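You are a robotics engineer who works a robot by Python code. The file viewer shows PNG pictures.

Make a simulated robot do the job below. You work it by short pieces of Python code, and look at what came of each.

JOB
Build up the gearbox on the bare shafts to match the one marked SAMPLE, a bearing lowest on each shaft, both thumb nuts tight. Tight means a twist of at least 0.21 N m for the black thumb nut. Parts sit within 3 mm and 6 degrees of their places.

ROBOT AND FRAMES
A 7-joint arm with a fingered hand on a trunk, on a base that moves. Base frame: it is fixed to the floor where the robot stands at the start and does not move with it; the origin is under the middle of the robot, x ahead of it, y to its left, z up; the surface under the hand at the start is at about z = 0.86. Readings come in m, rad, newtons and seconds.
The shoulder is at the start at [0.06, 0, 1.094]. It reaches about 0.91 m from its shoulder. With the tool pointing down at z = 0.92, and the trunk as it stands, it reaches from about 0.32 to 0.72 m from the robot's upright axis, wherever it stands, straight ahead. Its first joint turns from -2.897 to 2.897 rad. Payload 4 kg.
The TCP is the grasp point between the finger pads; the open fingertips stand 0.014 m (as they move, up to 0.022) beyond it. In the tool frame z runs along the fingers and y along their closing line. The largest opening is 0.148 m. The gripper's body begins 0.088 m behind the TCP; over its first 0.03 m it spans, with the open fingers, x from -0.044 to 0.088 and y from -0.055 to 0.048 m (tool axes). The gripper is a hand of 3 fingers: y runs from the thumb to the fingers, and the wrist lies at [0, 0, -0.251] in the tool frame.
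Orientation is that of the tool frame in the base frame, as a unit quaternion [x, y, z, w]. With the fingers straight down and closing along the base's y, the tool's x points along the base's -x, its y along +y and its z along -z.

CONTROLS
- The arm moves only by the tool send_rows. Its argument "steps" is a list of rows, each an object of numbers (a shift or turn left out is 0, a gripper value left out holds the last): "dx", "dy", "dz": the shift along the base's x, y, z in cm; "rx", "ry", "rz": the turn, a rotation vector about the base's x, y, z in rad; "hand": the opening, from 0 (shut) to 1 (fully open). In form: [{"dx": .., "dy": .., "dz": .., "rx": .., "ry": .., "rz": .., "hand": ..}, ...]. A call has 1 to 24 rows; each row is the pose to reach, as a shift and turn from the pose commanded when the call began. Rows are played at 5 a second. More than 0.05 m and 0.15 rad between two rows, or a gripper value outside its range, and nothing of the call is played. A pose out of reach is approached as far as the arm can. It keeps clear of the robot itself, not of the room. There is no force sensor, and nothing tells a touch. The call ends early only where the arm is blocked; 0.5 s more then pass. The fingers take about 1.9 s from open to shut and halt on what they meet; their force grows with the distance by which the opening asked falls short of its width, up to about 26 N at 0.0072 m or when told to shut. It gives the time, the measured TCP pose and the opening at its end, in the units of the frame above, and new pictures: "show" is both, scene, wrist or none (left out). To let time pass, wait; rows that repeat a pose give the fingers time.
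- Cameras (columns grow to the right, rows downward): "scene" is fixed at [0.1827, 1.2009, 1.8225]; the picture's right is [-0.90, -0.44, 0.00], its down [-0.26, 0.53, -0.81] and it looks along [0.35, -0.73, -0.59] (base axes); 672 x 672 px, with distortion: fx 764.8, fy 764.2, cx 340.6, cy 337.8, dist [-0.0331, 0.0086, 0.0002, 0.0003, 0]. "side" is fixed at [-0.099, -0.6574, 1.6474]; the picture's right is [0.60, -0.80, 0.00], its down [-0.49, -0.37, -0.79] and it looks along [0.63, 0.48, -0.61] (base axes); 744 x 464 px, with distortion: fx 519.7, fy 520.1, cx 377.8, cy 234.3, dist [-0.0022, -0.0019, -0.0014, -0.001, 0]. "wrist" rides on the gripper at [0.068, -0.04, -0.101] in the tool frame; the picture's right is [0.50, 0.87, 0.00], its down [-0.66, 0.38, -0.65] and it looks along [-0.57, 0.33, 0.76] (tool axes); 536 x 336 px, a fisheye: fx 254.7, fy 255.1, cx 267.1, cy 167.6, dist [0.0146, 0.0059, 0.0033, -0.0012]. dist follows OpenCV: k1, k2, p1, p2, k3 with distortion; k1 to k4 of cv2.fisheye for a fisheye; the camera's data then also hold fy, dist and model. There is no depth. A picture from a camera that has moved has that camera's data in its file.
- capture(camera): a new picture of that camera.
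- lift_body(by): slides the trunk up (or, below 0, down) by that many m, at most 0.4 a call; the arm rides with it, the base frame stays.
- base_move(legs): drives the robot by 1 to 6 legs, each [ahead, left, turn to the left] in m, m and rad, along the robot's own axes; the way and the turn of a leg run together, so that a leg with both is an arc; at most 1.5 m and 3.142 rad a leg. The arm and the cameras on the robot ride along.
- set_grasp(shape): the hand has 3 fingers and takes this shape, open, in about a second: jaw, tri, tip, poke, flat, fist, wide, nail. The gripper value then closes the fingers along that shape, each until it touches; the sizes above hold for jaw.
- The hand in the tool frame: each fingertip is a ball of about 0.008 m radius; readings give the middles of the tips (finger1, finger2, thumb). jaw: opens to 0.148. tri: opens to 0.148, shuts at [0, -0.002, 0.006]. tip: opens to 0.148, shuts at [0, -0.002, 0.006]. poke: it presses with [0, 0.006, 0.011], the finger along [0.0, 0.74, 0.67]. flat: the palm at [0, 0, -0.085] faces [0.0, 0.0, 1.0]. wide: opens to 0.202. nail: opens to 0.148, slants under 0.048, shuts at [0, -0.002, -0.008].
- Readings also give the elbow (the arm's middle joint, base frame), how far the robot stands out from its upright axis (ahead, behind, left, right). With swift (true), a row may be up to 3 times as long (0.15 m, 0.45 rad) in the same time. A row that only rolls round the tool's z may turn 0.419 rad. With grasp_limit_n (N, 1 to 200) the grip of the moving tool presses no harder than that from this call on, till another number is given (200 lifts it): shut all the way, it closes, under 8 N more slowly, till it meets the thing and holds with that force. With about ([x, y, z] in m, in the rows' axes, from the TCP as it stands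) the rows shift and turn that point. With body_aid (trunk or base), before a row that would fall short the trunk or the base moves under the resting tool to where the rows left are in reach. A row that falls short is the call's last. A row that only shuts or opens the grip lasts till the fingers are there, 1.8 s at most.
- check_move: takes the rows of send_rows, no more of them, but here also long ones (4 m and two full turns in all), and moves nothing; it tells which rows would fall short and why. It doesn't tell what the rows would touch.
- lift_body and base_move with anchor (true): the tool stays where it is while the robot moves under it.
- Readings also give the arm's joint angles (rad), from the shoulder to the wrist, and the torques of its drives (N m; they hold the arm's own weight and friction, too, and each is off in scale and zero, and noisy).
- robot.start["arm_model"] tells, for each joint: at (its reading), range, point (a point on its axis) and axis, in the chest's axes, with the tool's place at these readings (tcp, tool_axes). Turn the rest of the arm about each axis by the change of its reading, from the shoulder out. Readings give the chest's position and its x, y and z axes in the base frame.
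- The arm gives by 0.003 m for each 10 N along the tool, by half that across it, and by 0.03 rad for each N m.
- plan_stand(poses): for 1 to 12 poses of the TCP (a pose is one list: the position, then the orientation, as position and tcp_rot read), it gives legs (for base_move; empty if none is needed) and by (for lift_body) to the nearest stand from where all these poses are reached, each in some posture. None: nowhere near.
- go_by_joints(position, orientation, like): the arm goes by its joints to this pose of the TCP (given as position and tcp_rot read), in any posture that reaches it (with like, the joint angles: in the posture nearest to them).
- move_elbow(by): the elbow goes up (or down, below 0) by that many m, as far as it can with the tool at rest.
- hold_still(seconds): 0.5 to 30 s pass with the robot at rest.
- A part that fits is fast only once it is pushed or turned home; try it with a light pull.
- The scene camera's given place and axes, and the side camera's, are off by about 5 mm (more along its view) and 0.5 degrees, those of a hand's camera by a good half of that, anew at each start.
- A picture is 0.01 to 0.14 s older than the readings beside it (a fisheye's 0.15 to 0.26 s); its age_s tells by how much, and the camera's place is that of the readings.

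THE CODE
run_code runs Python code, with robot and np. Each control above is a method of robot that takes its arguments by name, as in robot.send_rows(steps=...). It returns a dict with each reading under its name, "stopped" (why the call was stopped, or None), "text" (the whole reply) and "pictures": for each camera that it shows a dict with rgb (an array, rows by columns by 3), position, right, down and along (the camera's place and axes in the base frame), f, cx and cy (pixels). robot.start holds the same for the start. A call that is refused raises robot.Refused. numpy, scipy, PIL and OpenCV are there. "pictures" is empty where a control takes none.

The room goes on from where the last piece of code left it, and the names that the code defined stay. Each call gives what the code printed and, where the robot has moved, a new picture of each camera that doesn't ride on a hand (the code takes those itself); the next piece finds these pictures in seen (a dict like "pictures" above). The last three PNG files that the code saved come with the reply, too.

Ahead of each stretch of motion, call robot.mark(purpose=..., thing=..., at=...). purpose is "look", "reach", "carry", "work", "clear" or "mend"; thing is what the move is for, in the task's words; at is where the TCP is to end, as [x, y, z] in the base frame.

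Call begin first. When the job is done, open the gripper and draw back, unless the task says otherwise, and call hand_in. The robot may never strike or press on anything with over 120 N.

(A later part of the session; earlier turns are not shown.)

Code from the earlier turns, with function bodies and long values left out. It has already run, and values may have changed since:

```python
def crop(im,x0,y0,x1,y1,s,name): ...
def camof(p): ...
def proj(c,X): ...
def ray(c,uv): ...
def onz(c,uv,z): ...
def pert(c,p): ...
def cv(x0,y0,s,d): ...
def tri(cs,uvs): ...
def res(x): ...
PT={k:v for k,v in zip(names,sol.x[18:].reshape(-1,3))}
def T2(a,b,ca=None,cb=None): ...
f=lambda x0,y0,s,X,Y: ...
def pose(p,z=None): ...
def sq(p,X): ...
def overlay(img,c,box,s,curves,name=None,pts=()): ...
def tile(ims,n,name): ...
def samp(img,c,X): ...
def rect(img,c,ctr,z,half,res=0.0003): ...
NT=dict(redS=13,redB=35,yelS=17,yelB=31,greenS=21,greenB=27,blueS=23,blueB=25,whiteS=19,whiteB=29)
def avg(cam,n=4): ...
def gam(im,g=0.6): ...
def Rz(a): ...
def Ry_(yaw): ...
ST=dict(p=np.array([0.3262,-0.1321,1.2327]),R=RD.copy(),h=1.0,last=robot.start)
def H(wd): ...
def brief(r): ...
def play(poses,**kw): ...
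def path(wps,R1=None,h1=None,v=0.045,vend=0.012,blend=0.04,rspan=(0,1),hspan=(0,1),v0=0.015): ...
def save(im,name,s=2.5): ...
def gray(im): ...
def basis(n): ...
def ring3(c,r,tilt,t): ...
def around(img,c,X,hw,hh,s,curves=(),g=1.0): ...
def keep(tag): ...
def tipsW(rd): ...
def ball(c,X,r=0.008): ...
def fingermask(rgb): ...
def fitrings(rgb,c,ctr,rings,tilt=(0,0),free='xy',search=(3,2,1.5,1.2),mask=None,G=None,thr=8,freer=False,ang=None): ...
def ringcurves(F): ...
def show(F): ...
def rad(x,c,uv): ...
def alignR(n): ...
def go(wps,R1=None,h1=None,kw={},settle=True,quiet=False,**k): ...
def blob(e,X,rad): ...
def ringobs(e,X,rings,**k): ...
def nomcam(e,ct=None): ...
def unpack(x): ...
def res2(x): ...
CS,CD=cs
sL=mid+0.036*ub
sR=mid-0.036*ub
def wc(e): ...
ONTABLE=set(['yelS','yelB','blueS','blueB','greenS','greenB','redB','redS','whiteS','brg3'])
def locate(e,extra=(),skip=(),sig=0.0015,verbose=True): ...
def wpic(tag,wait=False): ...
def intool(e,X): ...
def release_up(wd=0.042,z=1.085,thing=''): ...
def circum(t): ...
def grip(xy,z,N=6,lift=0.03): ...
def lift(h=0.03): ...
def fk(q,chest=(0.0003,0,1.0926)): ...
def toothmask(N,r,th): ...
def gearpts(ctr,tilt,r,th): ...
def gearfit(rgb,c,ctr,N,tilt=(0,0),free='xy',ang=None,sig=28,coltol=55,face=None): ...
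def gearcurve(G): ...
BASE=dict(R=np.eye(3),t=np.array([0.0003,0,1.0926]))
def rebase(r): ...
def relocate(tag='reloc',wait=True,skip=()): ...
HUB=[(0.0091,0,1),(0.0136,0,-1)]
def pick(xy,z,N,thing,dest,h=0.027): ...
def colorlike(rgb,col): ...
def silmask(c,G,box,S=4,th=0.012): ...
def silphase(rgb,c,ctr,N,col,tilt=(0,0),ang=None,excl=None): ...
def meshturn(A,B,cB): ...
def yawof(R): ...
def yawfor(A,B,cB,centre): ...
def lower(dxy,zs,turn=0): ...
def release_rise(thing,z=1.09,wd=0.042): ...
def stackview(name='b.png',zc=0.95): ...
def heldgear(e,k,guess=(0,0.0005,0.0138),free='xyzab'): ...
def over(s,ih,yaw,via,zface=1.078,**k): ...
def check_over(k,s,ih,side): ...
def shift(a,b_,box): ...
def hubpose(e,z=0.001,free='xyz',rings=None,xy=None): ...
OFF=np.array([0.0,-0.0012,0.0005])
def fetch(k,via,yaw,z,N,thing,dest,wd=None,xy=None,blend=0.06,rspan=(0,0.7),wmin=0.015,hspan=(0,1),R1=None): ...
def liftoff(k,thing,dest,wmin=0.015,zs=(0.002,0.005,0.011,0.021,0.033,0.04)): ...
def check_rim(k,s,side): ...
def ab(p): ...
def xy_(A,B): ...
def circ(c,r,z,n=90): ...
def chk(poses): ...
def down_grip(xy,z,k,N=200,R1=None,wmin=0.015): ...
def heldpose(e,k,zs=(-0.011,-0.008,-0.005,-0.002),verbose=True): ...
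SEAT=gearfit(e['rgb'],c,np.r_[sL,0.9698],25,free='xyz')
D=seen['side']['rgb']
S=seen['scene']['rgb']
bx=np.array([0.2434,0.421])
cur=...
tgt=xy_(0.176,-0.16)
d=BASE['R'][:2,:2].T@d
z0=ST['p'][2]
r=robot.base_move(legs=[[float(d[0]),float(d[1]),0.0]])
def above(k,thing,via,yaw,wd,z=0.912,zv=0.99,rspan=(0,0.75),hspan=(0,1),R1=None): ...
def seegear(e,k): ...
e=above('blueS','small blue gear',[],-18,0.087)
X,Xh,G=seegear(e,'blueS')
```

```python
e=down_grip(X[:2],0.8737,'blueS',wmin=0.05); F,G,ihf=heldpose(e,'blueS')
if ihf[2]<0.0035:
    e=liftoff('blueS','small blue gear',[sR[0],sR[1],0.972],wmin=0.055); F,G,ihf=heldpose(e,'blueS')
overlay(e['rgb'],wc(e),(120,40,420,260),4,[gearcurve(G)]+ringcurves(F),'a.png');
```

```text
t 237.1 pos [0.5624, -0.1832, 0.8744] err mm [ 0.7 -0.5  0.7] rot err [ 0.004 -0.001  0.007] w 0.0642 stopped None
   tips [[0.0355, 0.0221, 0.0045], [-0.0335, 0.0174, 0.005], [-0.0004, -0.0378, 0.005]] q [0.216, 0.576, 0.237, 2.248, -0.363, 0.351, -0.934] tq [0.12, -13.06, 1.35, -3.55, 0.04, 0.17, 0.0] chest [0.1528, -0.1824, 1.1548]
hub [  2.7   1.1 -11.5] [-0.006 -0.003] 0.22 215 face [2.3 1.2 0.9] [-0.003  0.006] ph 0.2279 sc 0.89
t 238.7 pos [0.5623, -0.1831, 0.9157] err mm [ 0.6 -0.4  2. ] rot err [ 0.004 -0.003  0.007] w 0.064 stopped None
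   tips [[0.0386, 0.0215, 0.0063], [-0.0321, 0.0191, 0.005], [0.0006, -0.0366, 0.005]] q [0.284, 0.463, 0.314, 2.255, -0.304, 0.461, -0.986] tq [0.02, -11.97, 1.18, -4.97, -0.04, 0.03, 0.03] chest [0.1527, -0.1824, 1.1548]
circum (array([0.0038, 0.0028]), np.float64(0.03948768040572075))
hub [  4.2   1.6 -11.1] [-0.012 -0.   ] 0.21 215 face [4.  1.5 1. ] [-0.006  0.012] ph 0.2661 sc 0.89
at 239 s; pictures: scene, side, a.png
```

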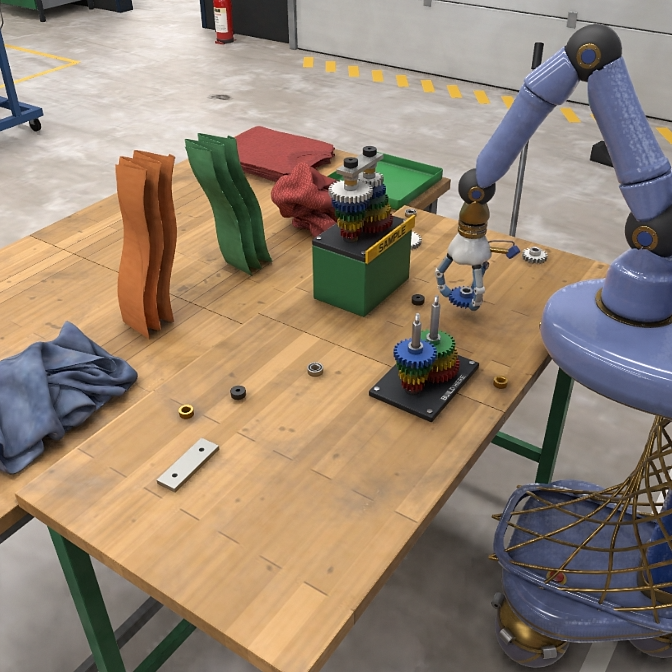

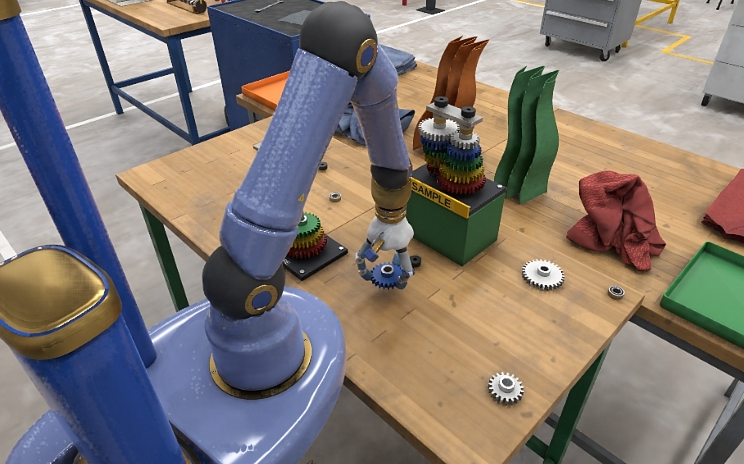

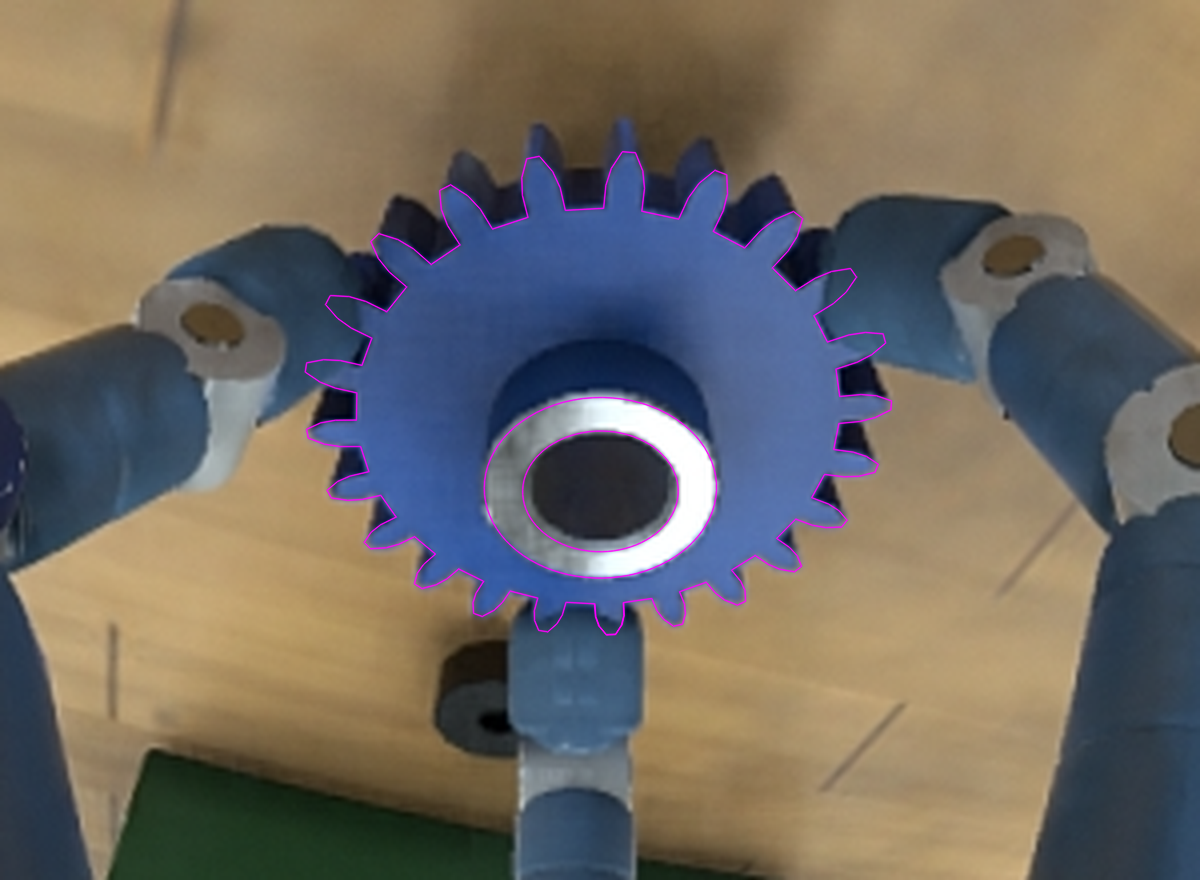

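```python
yw=yawfor(SEAT,G,sR,-8); print(yw); OFF[:]=[0.0005,0.0003,0.0005]
p=ST['p']
over(sR,ihf,yw,[[p[0],p[1]+0.015,1.00],[0.556,-0.06,1.092]],zface=1.075,v=0.038,v0=0.011,vend=0.011)
e,c,G,ihf,d=check_rim('blueS',sR,'R'); print('turn deg',np.degrees(meshturn(SEAT,G,sR)))
A2=gearfit(e['rgb'],c,SEAT['c'],25,free='xy'); show(A2)
overlay(e['rgb'],c,(100,0,440,230),3.5,[gearcurve(G),(gearcurve(SEAT),(0,255,255))],'a.png');
```

```text
-6.980289292352365
t 241.6 pos [0.5517, 0.0535, 1.0769] err mm [-0.2  0.3  1.4] rot err [0.008 0.002 0.004] w 0.0634 stopped None
   tips [[0.037, 0.0222, 0.0061], [-0.0321, 0.0191, 0.005], [0.0006, -0.0366, 0.005]] q [-0.063, 0.305, 0.641, 1.885, -0.206, 1.014, -0.661] tq [0.11, -11.73, 1.65, -7.84, 0.03, 0.02, 0.02] chest [0.1519, -0.1828, 1.1552]
0.0635 [[0.037, 0.0222, 0.0061], [-0.0321, 0.0191, 0.005], [0.0006, -0.0366, 0.005]]
loc dpos mm [ 0.5 -0.6  0.1] drot [0.0085 0.001  0.0031] {'sFR': 0.1, 'sNL': 0.1, 'shL': 0.2, 'stL': 0.2}
hub [  3.8   2.7 -10.8] [-0.012  0.008] 0.22 219 face [3.7 2.5 1.4] [-0.003  0.014] ph 0.1856 sc 0.88
offset mm [0.1 1.2]
turn deg -0.018232190269042704
{'c': array([0.561 , 0.1259, 0.9695]), 'tilt': array([0., 0.]), 'ph': np.float64(0.2302), 'N': np.int64(25), 'score': np.float64(0.4281), 'frac': np.float64(0.655)}
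at 242 s; pictures: scene, side, a.png
```

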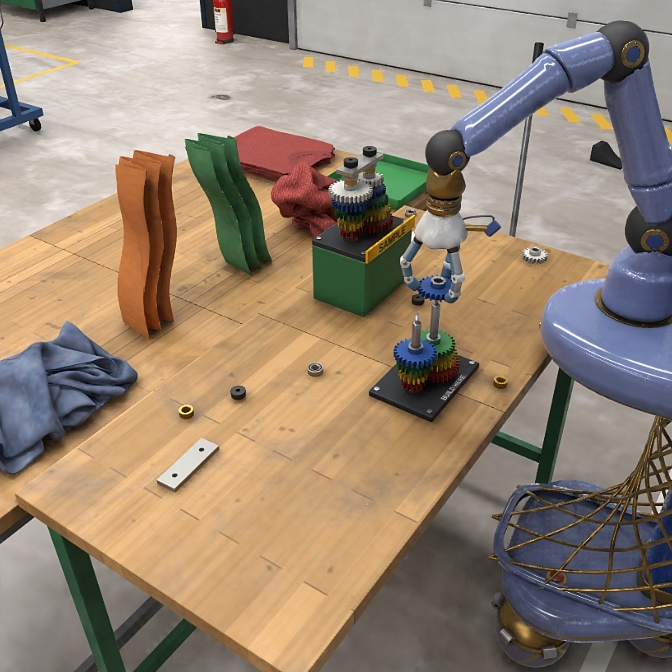

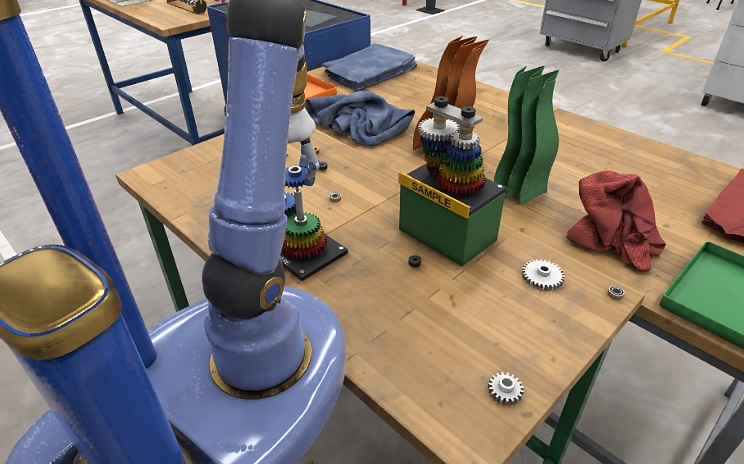

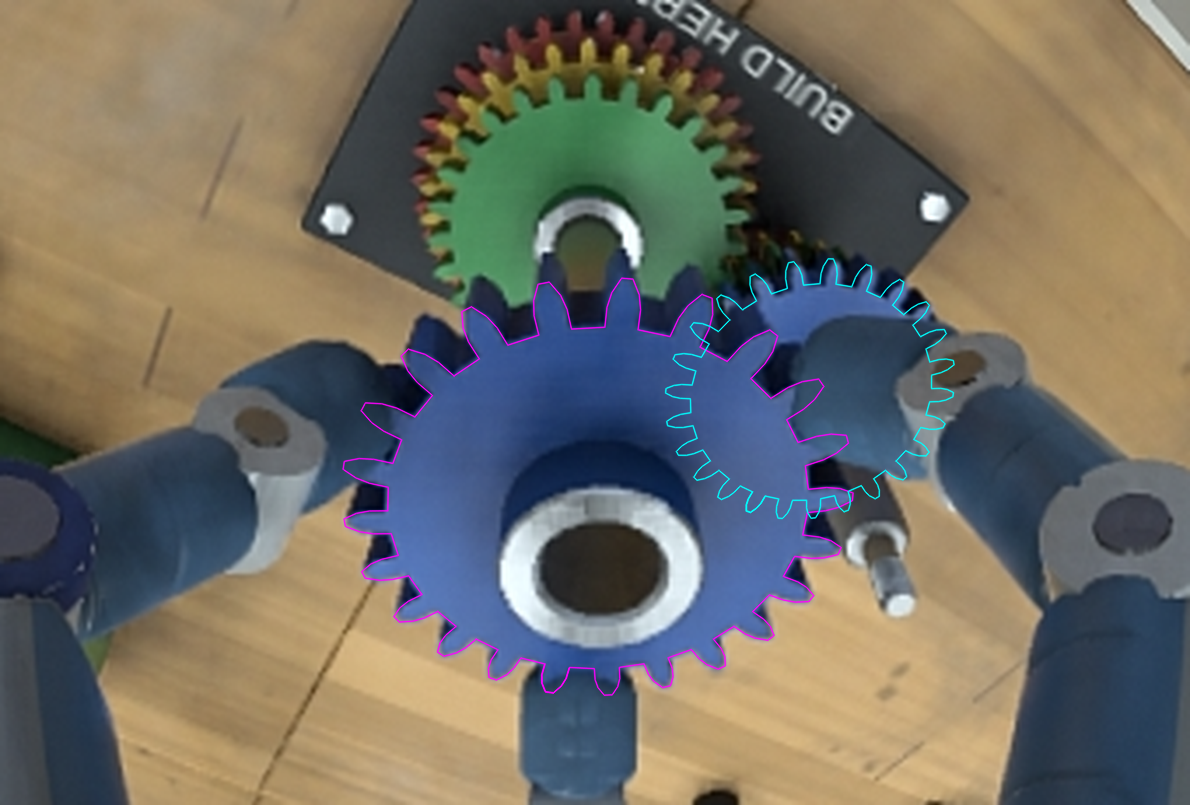

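```python
lower(-d,[1.063,1.054,1.048,1.042,1.034,1.023,1.008,0.994,0.986])
e=wpic('blueS_low'); c=locate(e,skip=('stR','shR')); G2,ihf=heldgear(e,'blueS',ihf); print('turn deg',np.degrees(meshturn(SEAT,G2,sR)))
overlay(e['rgb'],c,(150,30,450,230),4.5,[gearcurve(G2),(gearcurve(SEAT),(0,255,255))],'a.png');
```

```text
t 244.2 pos [0.5525, 0.0513, 0.9882] err mm [ 0.7 -0.8  2.2] rot err [0.01  0.001 0.004] w 0.0628 stopped None
   tips [[0.0375, 0.022, 0.0059], [-0.0308, 0.0204, 0.0046], [0.0008, -0.036, 0.0062]] q [-0.105, 0.464, 0.597, 1.991, -0.353, 0.782, -0.548] tq [0.85, -13.58, 0.94, -5.08, -0.35, 0.51, 0.04] chest [0.152, -0.1827, 1.1551]
loc dpos mm [-0.2  0.6  2.5] drot [ 0.0017 -0.0008  0.0016] {'sFR': 0.0, 'sNL': 0.0}
{'c': array([0.5485, 0.0569, 0.9868]), 'tilt': array([-0.0058,  0.0152]), 'ph': np.float64(0.1884), 'N': np.int64(23), 'score': np.float64(0.7767), 'frac': np.float64(0.7355)}
inhand [0.0036 0.0035 0.0018]
turn deg -0.1769595470514704
at 244 s; pictures: scene, side, a.png
```

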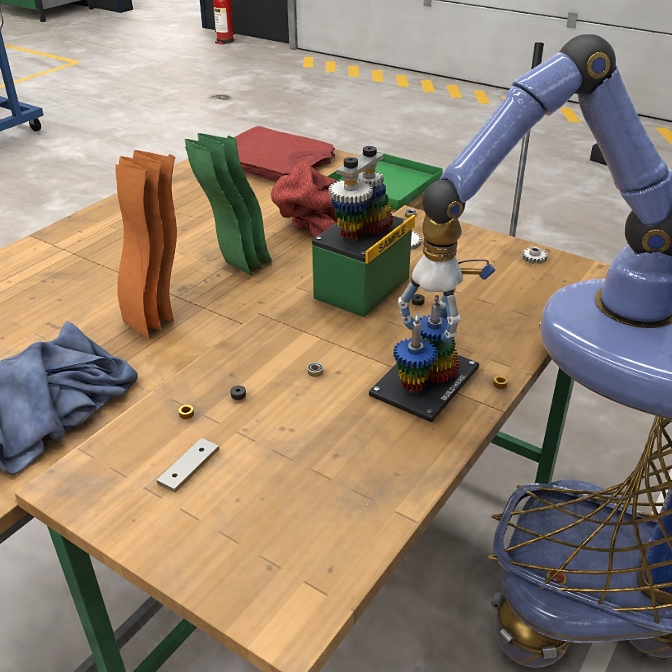

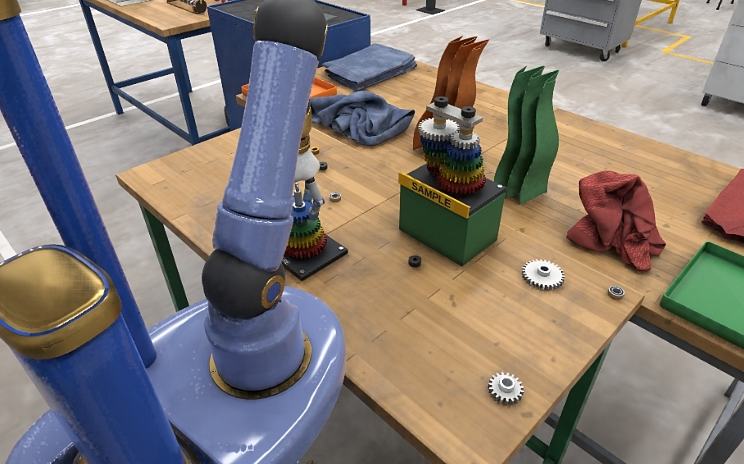

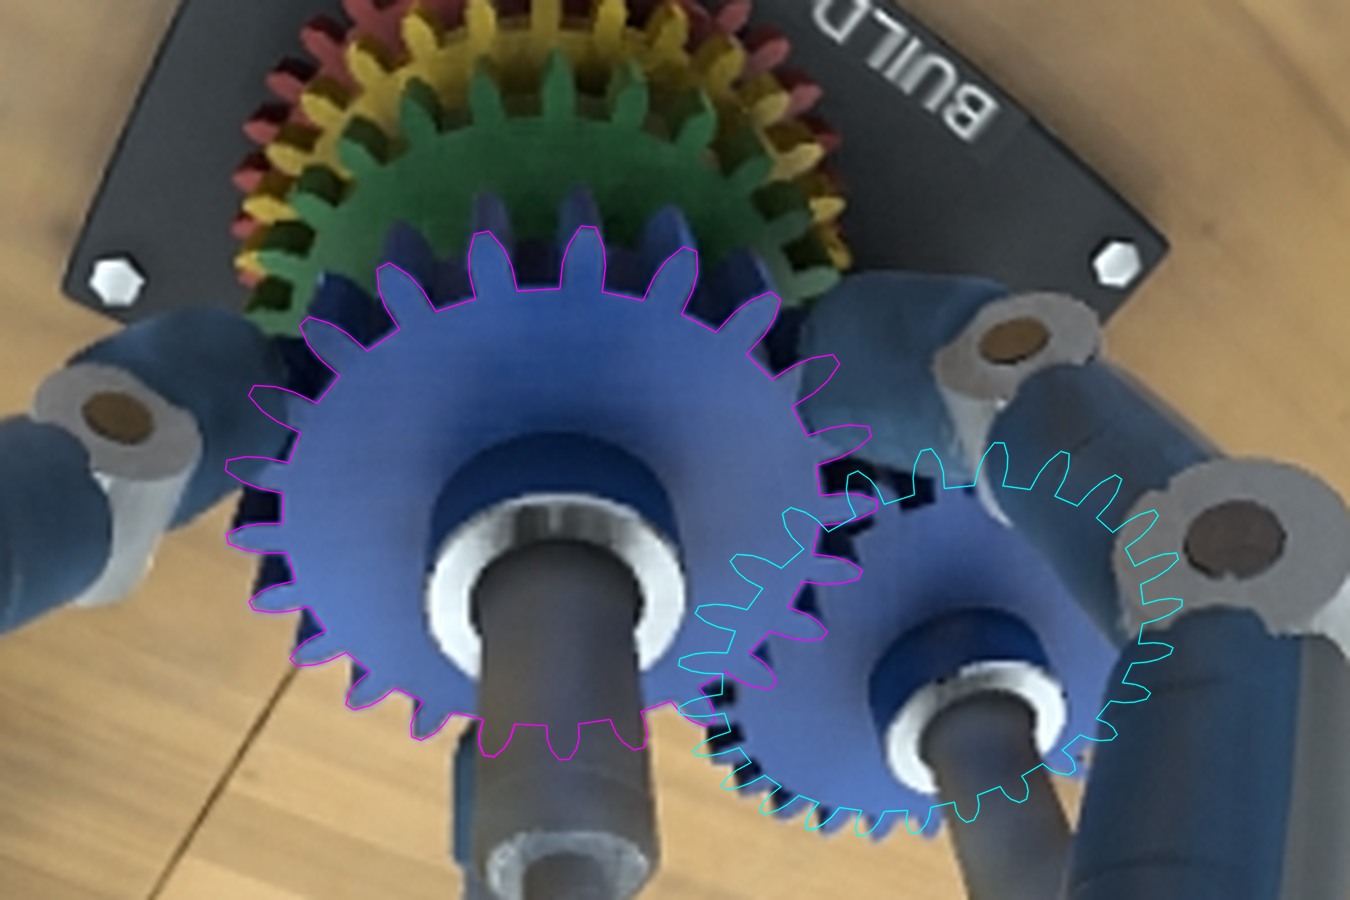

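```python
lower(np.zeros(2),[0.981,0.976,0.972,0.971])
e=wpic('blueS_in'); G2,ihf=heldgear(e,'blueS',ihf)
release_rise('small blue gear',z=1.09,wd=0.089)
e=wpic('blueS_done',True); c=locate(e)
GR=gearfit(e['rgb'],c,np.r_[sR,0.9698],23,free='xyz'); show(GR)
GL=gearfit(e['rgb'],c,np.r_[sL,0.9698],25,free='xy'); show(GL); print('mesh err deg',np.degrees(meshturn(GL,GR,sR)))
overlay(e['rgb'],c,(170,0,400,170),5,[gearcurve(GR),(gearcurve(GL),(0,255,255))],'a.png'); stackview()
```

```text
t 245.3 pos [0.5519, 0.0533, 0.972] err mm [0.1 1.2 1. ] rot err [0.01  0.001 0.004] w 0.0628 stopped None
   tips [[0.0375, 0.022, 0.0059], [-0.0308, 0.0204, 0.0046], [0.0008, -0.036, 0.0062]] q [-0.124, 0.494, 0.576, 2.0, -0.379, 0.747, -0.525] tq [0.65, -12.16, 1.68, -5.76, -0.18, 0.19, 0.0] chest [0.1518, -0.183, 1.1551]
{'c': array([0.5484, 0.0559, 0.9693]), 'tilt': array([-0.0035,  0.021 ]), 'ph': np.float64(0.1872), 'N': np.int64(23), 'score': np.float64(0.8565), 'frac': np.float64(0.7464)}
inhand [0.0038 0.0034 0.0017]
loc dpos mm [ 0.5 -1.1  0.1] drot [ 0.0099 -0.0001  0.0043] {'sFR': 0.1, 'sNL': 0.1, 'shL': 0.5, 'shR': 0.2, 'stL': 0.2, 'stR': 0.3, 'brg3': 0.2}
{'c': array([0.5495, 0.0555, 0.9689]), 'tilt': array([0., 0.]), 'ph': np.float64(0.1909), 'N': np.int64(23), 'score': np.float64(0.9038), 'frac': np.float64(0.8551)}
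{'c': array([0.5589, 0.1278, 0.9698]), 'tilt': array([0., 0.]), 'ph': np.float64(0.0548), 'N': np.int64(25), 'score': np.float64(0.8385), 'frac': np.float64(0.6533)}
mesh err deg 0.03388740530510395
at 249 s; pictures: scene, side, a.png, b.png
```

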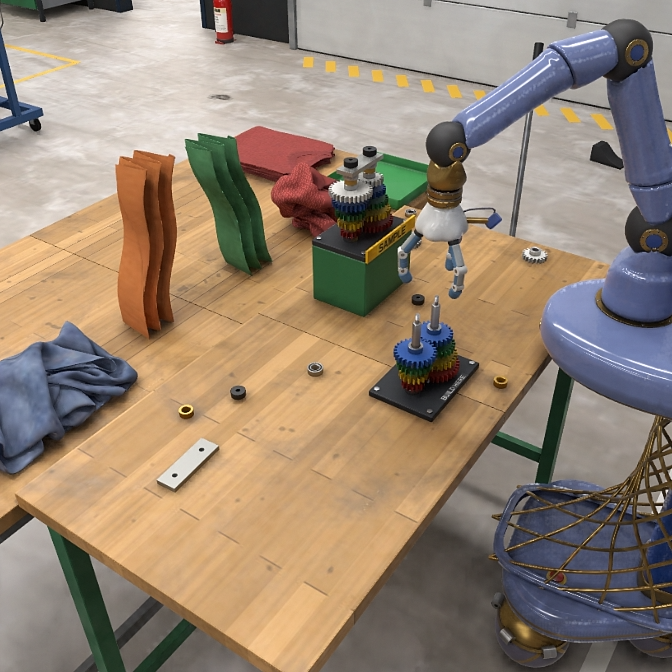

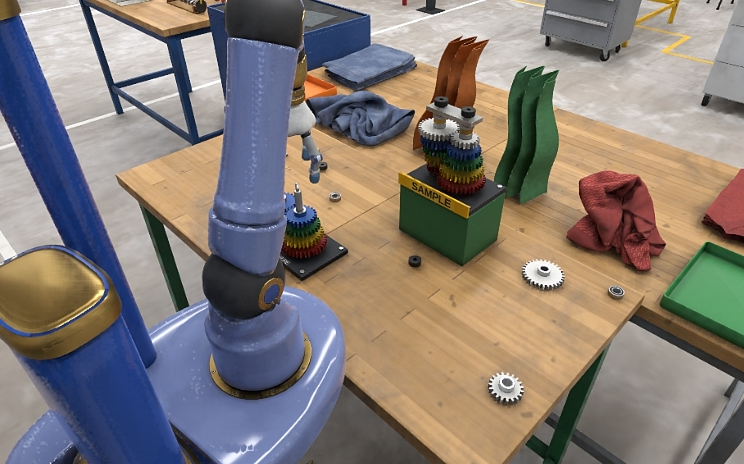

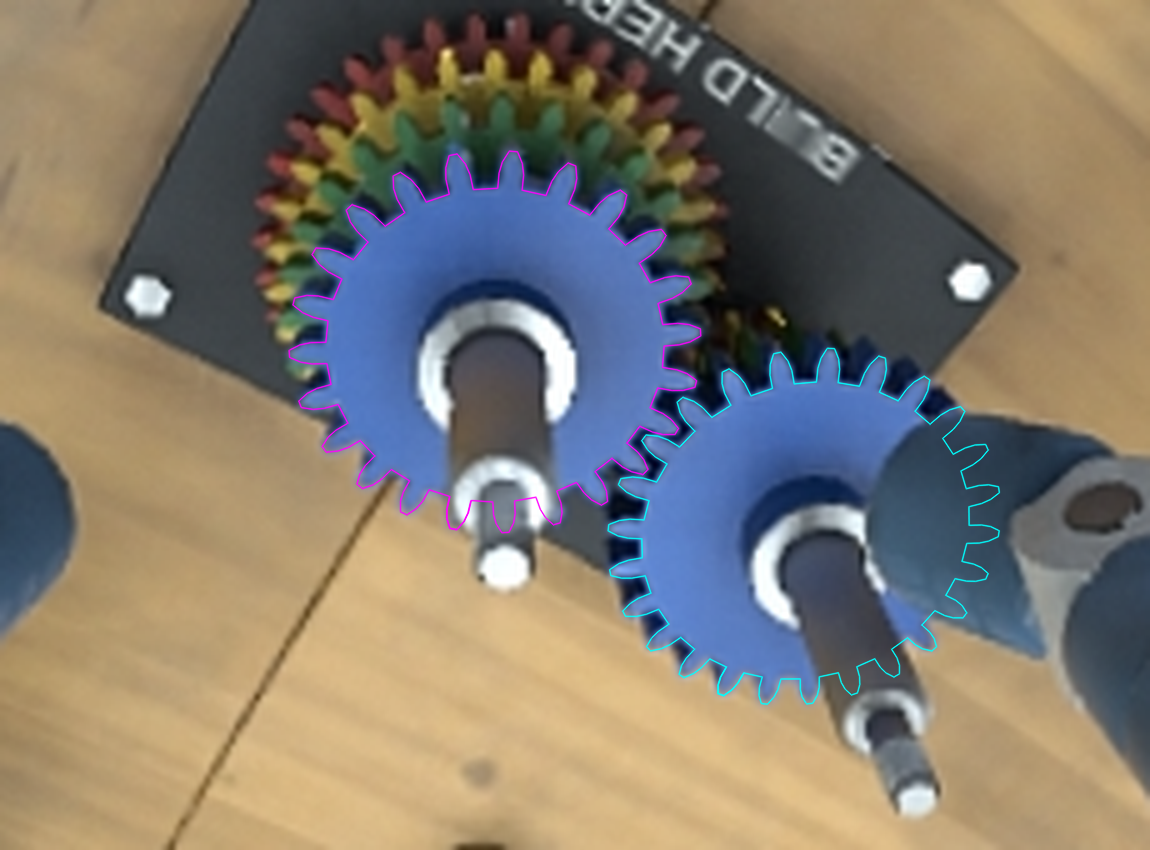

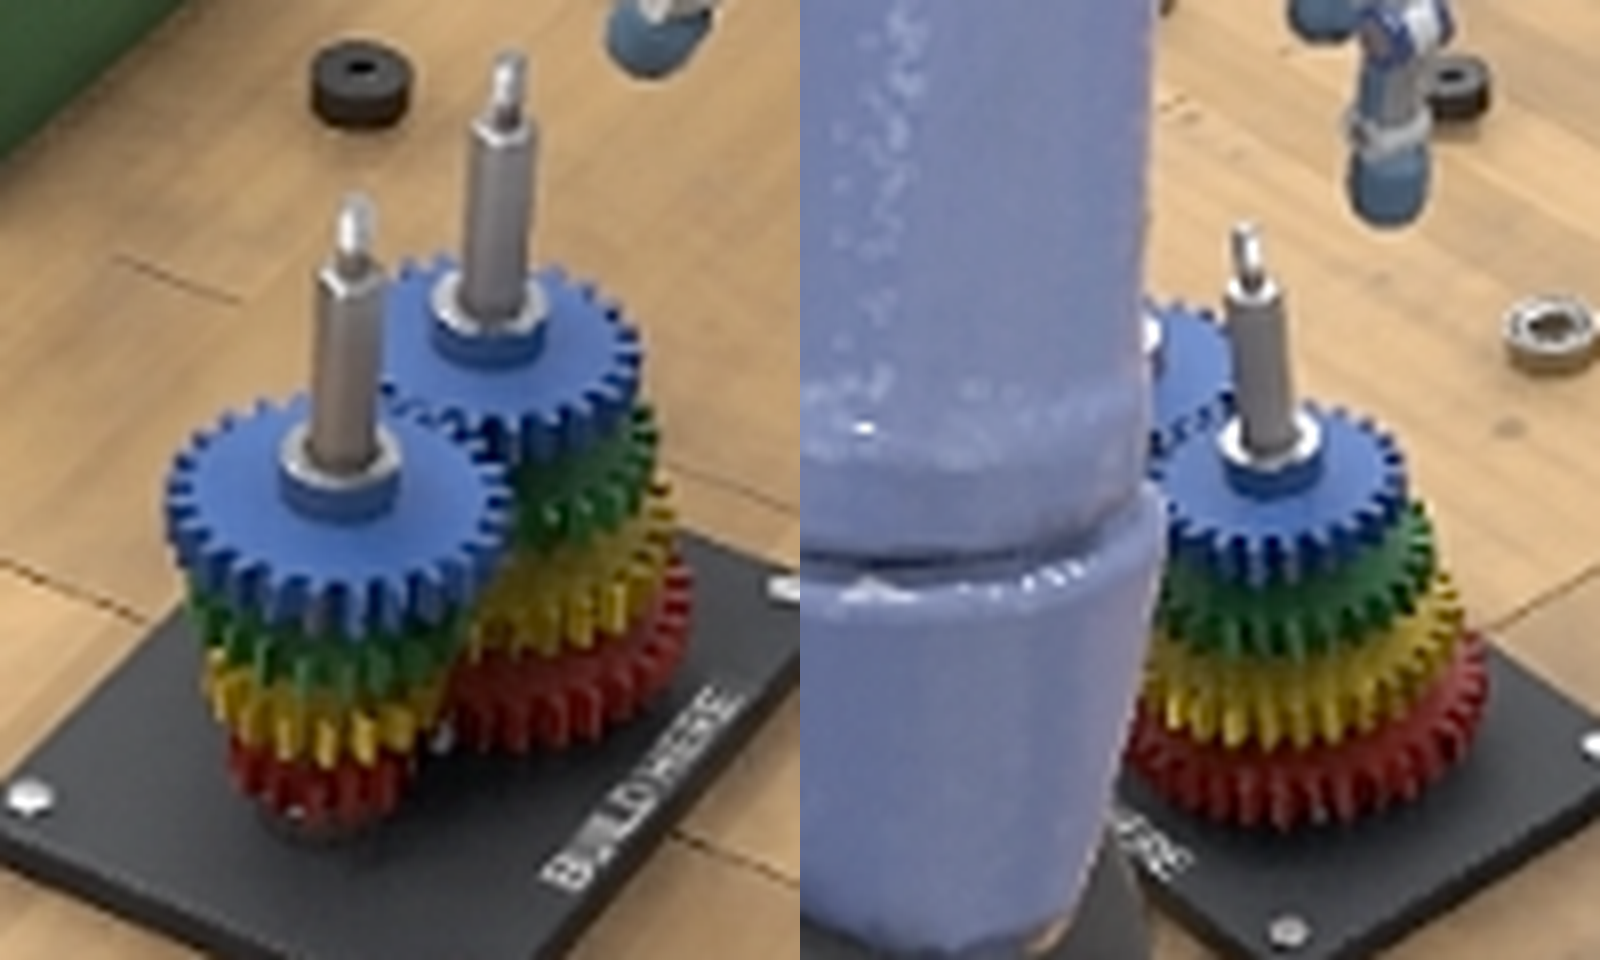

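```python
e=above('whiteS','small white gear',[[0.545,-0.05,1.09]],-12,0.075)
X,Xh,G=seegear(e,'whiteS')
```

```text
t 252.5 pos [0.4818, -0.4976, 0.9132] err mm [0.7 0.9 1.2] rot err [ 0.008 -0.001  0.007] w 0.0756 stopped None
   tips [[0.0393, 0.0233, 0.0049], [-0.0392, 0.0227, 0.0059], [-0.0003, -0.046, 0.006]] q [0.946, 0.569, 0.089, 2.011, -0.077, 0.569, -2.171] tq [-0.36, -14.17, 0.11, -4.4, -0.15, -0.08, 0.09] chest [0.1519, -0.1832, 1.155]
hub [ 0.4825 -0.4983  0.8815] 0.2 226 face [ 0.4823 -0.4985  0.8698] ph 0.023 sc 0.96
at 253 s; pictures: scene, side, a.png
```

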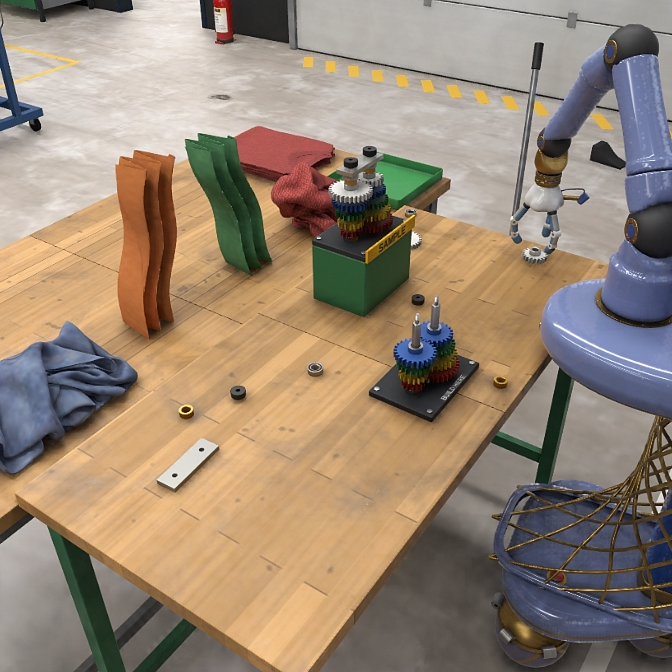

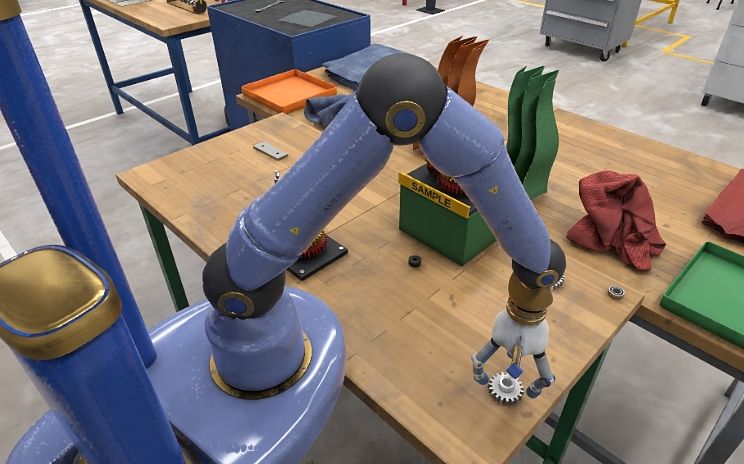

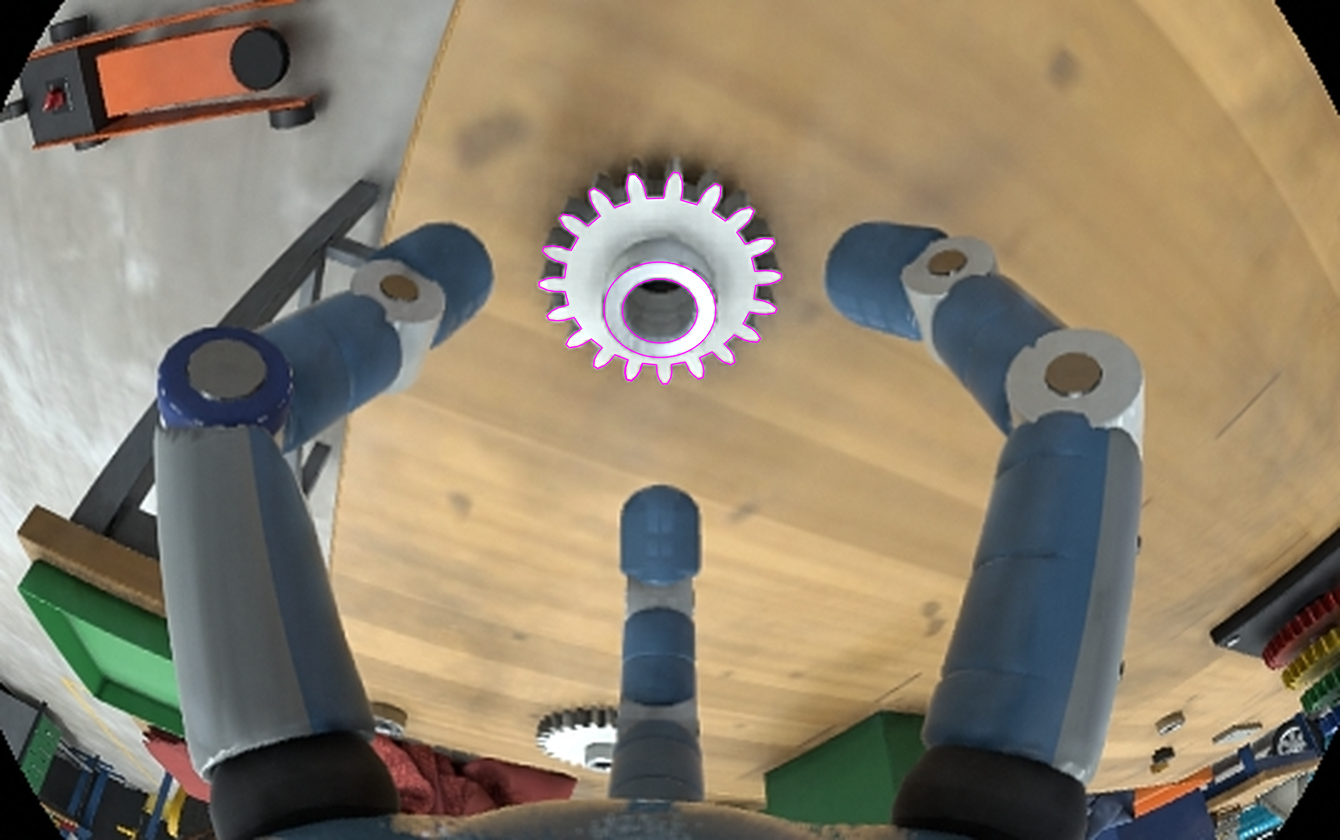

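```python
e=wpic('whiteS_above2'); X,Xh,G=seegear(e,'whiteS')
```

```text
hub [ 0.4828 -0.4982  0.881 ] 0.28 229 face [ 0.4822 -0.4985  0.87  ] ph 0.023 sc 0.96
at 253 s; pictures: a.png
```

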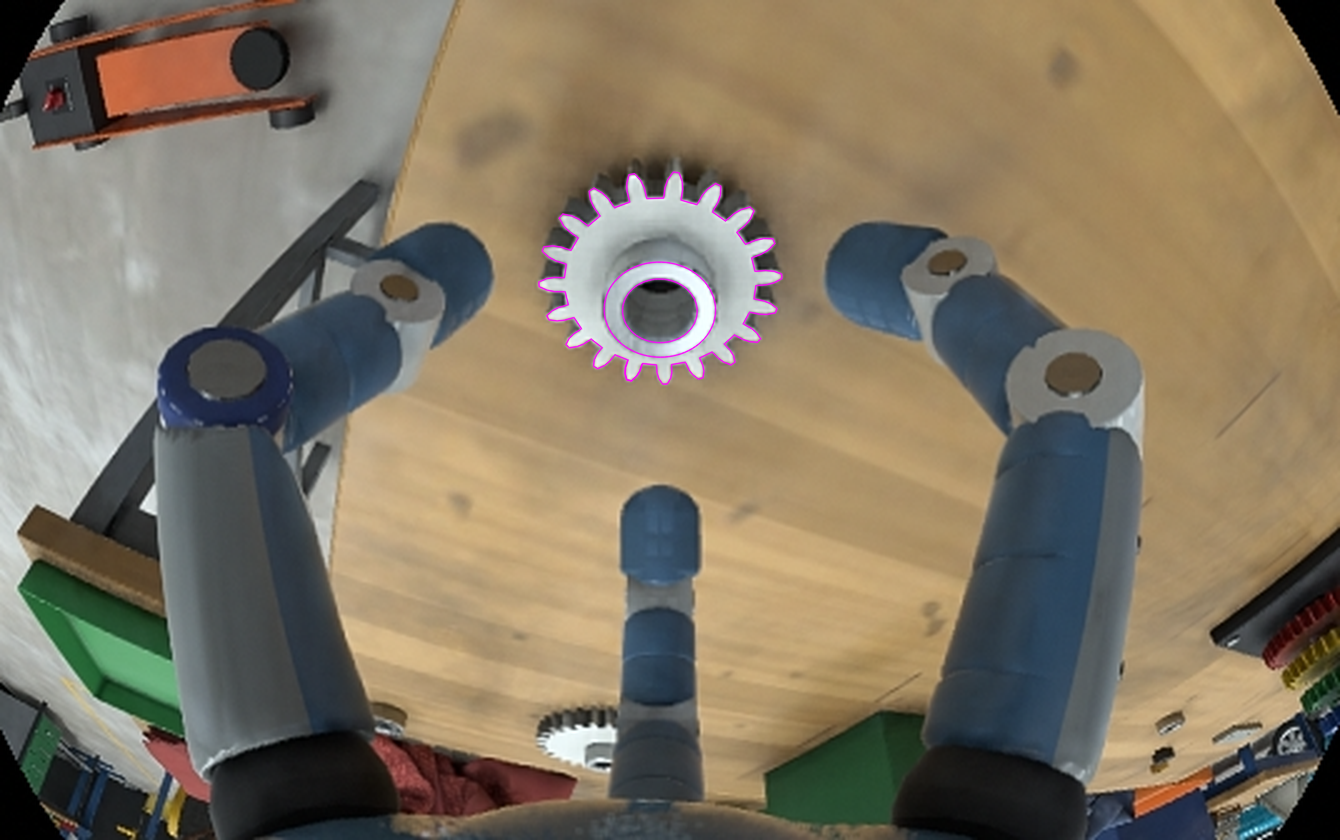

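```python
def down(xy,z,R1=None):
    ps=path([[xy[0],xy[1],ST['p'][2]-0.012],[xy[0],xy[1],z]],R1,None,blend=0.01,v0=0.012,vend=0.007,rspan=(0,0.5))
    r=play(ps+[(ps[-1][0],ps[-1][1],None)]); brief(r); return r
def shut(dz=0.0,dxy=(0,0),N=200,n=2):
    p=ST['p']+np.r_[dxy,dz]; R=ST['R']
    pre=[(p,R,None)] if abs(dz)>2e-4 or np.linalg.norm(dxy)>2e-4 else []
    r=play(pre+[(p,R,0.0)]+[(p,R,None)]*n,grasp_limit_n=N); brief(r); return r
down(X[:2],0.8728)
e=wpic('whiteS_down'); G,ihf=heldgear(e,'whiteS',(0,0,0.002),free='xyz')
overlay(e['rgb'],wc(e),(120,40,420,260),4,[gearcurve(G)],'a.png');
```

```text
t 253.6 pos [0.483, -0.4989, 0.8747] err mm [ 0.8 -0.4  1.9] rot err [ 0.008 -0.001  0.007] w 0.0756 stopped None
   tips [[0.0393, 0.0233, 0.0049], [-0.0392, 0.0227, 0.0059], [-0.0003, -0.046, 0.006]] q [0.935, 0.667, 0.079, 2.002, -0.093, 0.482, -2.155] tq [0.26, -14.74, 0.51, -3.83, 0.0, -0.06, 0.03] chest [0.1519, -0.1833, 1.155]
{'c': array([ 0.4819, -0.4983,  0.869 ]), 'tilt': array([0., 0.]), 'ph': np.float64(0.0227), 'N': np.int64(19), 'score': np.float64(0.9475), 'frac': np.float64(0.9452)}
inhand [0.0003 0.0002 0.0038]
at 254 s; pictures: scene, side, a.png
```

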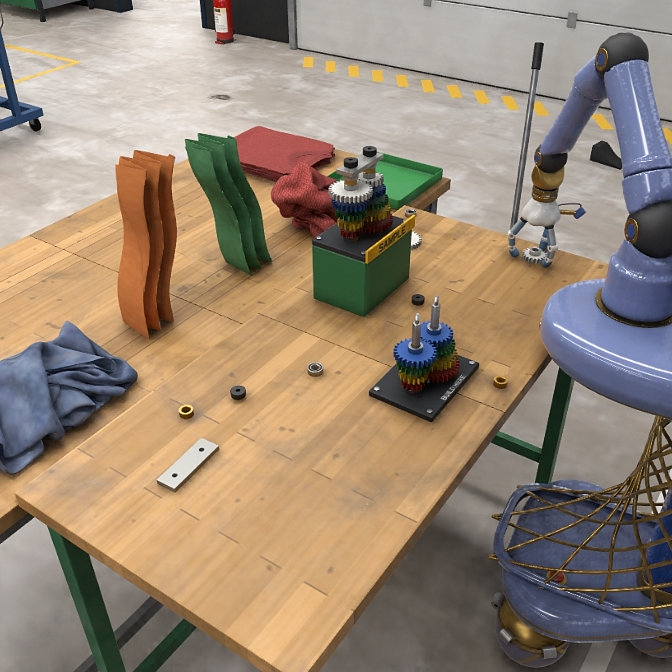

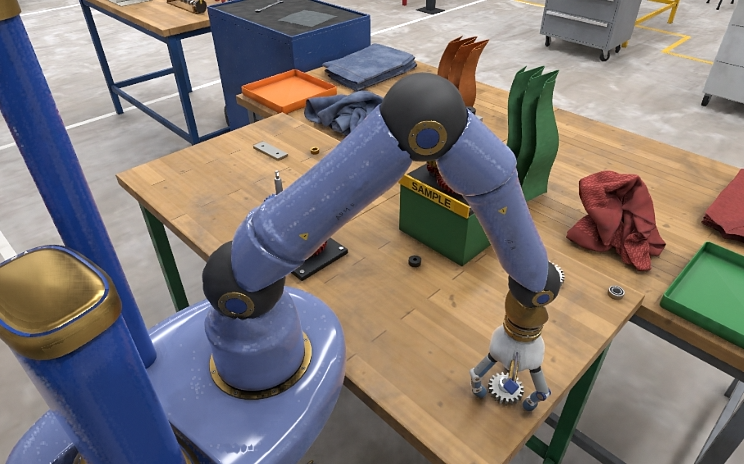

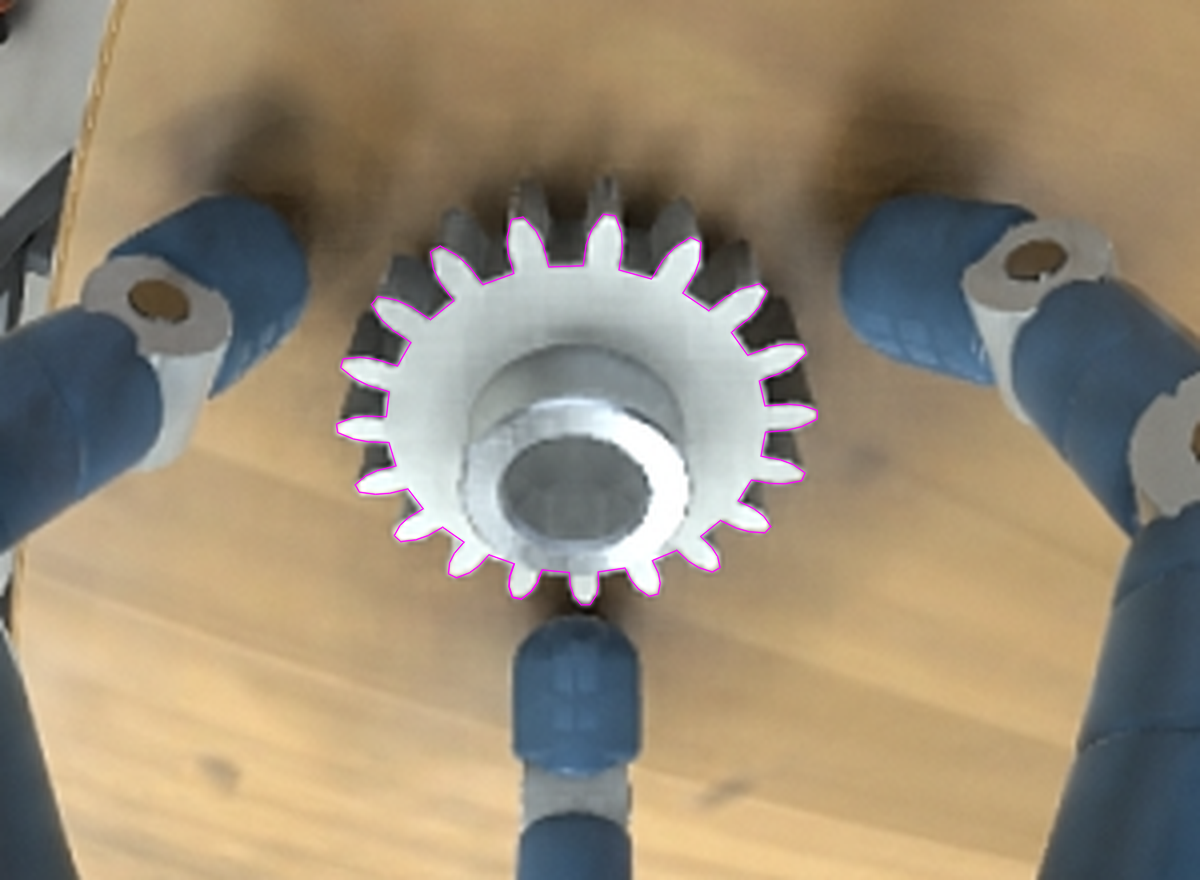

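```python
shut(-0.0018); ONTABLE.discard('whiteS')
e=wpic('whiteS_grip'); G,ihf=heldgear(e,'whiteS',(0,0.001,0.002),free='xyzab')
if ihf[2]<0.004:
    e=liftoff('whiteS','small white gear',[sR[0],sR[1],0.995],wmin=0.045); G,ihf=heldgear(e,'whiteS',ihf,free='xyzab')
overlay(e['rgb'],wc(e),(120,40,420,260),4,[gearcurve(G)],'a.png');
```

```text
t 254.9 pos [0.4829, -0.5001, 0.874] err mm [ 0.7 -1.6  3. ] rot err [ 0.002 -0.002  0.007] w 0.0583 stopped None
   tips [[0.0345, 0.0206, 0.0063], [-0.0318, 0.0188, 0.0057], [-0.0002, -0.0353, 0.0057]] q [0.932, 0.665, 0.077, 2.004, -0.094, 0.476, -2.152] tq [-0.7, -11.99, 0.24, -2.62, 0.03, 0.23, 0.09] chest [0.1516, -0.1831, 1.155]
{'c': array([ 0.4814, -0.4974,  0.8699]), 'tilt': array([0.0011, 0.0047]), 'ph': np.float64(0.0196), 'N': np.int64(19), 'score': np.float64(0.9642), 'frac': np.float64(0.8925)}
inhand [0.001  0.0009 0.0011]
t 256.6 pos [0.4837, -0.499, 0.9137] err mm [ 1.5 -0.5  2.7] rot err [ 0.006 -0.003  0.007] w 0.0525 stopped None
   tips [[0.0294, 0.0171, 0.0053], [-0.0297, 0.0176, 0.0053], [-0.0003, -0.0286, 0.005]] q [0.948, 0.572, 0.096, 2.009, -0.086, 0.567, -2.159] tq [-0.61, -14.48, 0.63, -5.52, -0.03, 0.07, 0.08] chest [0.1526, -0.1835, 1.1538]
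circum (array([-0.0003,  0.0039]), np.float64(0.03247748672270121))
{'c': array([ 0.4782, -0.4985,  0.9134]), 'tilt': array([ 0.1458, -0.0506]), 'ph': np.float64(0.313), 'N': np.int64(19), 'score': np.float64(0.6266), 'frac': np.float64(0.4561)}
inhand [ 0.004  -0.0008 -0.0024]
at 257 s; pictures: scene, side, a.png
```

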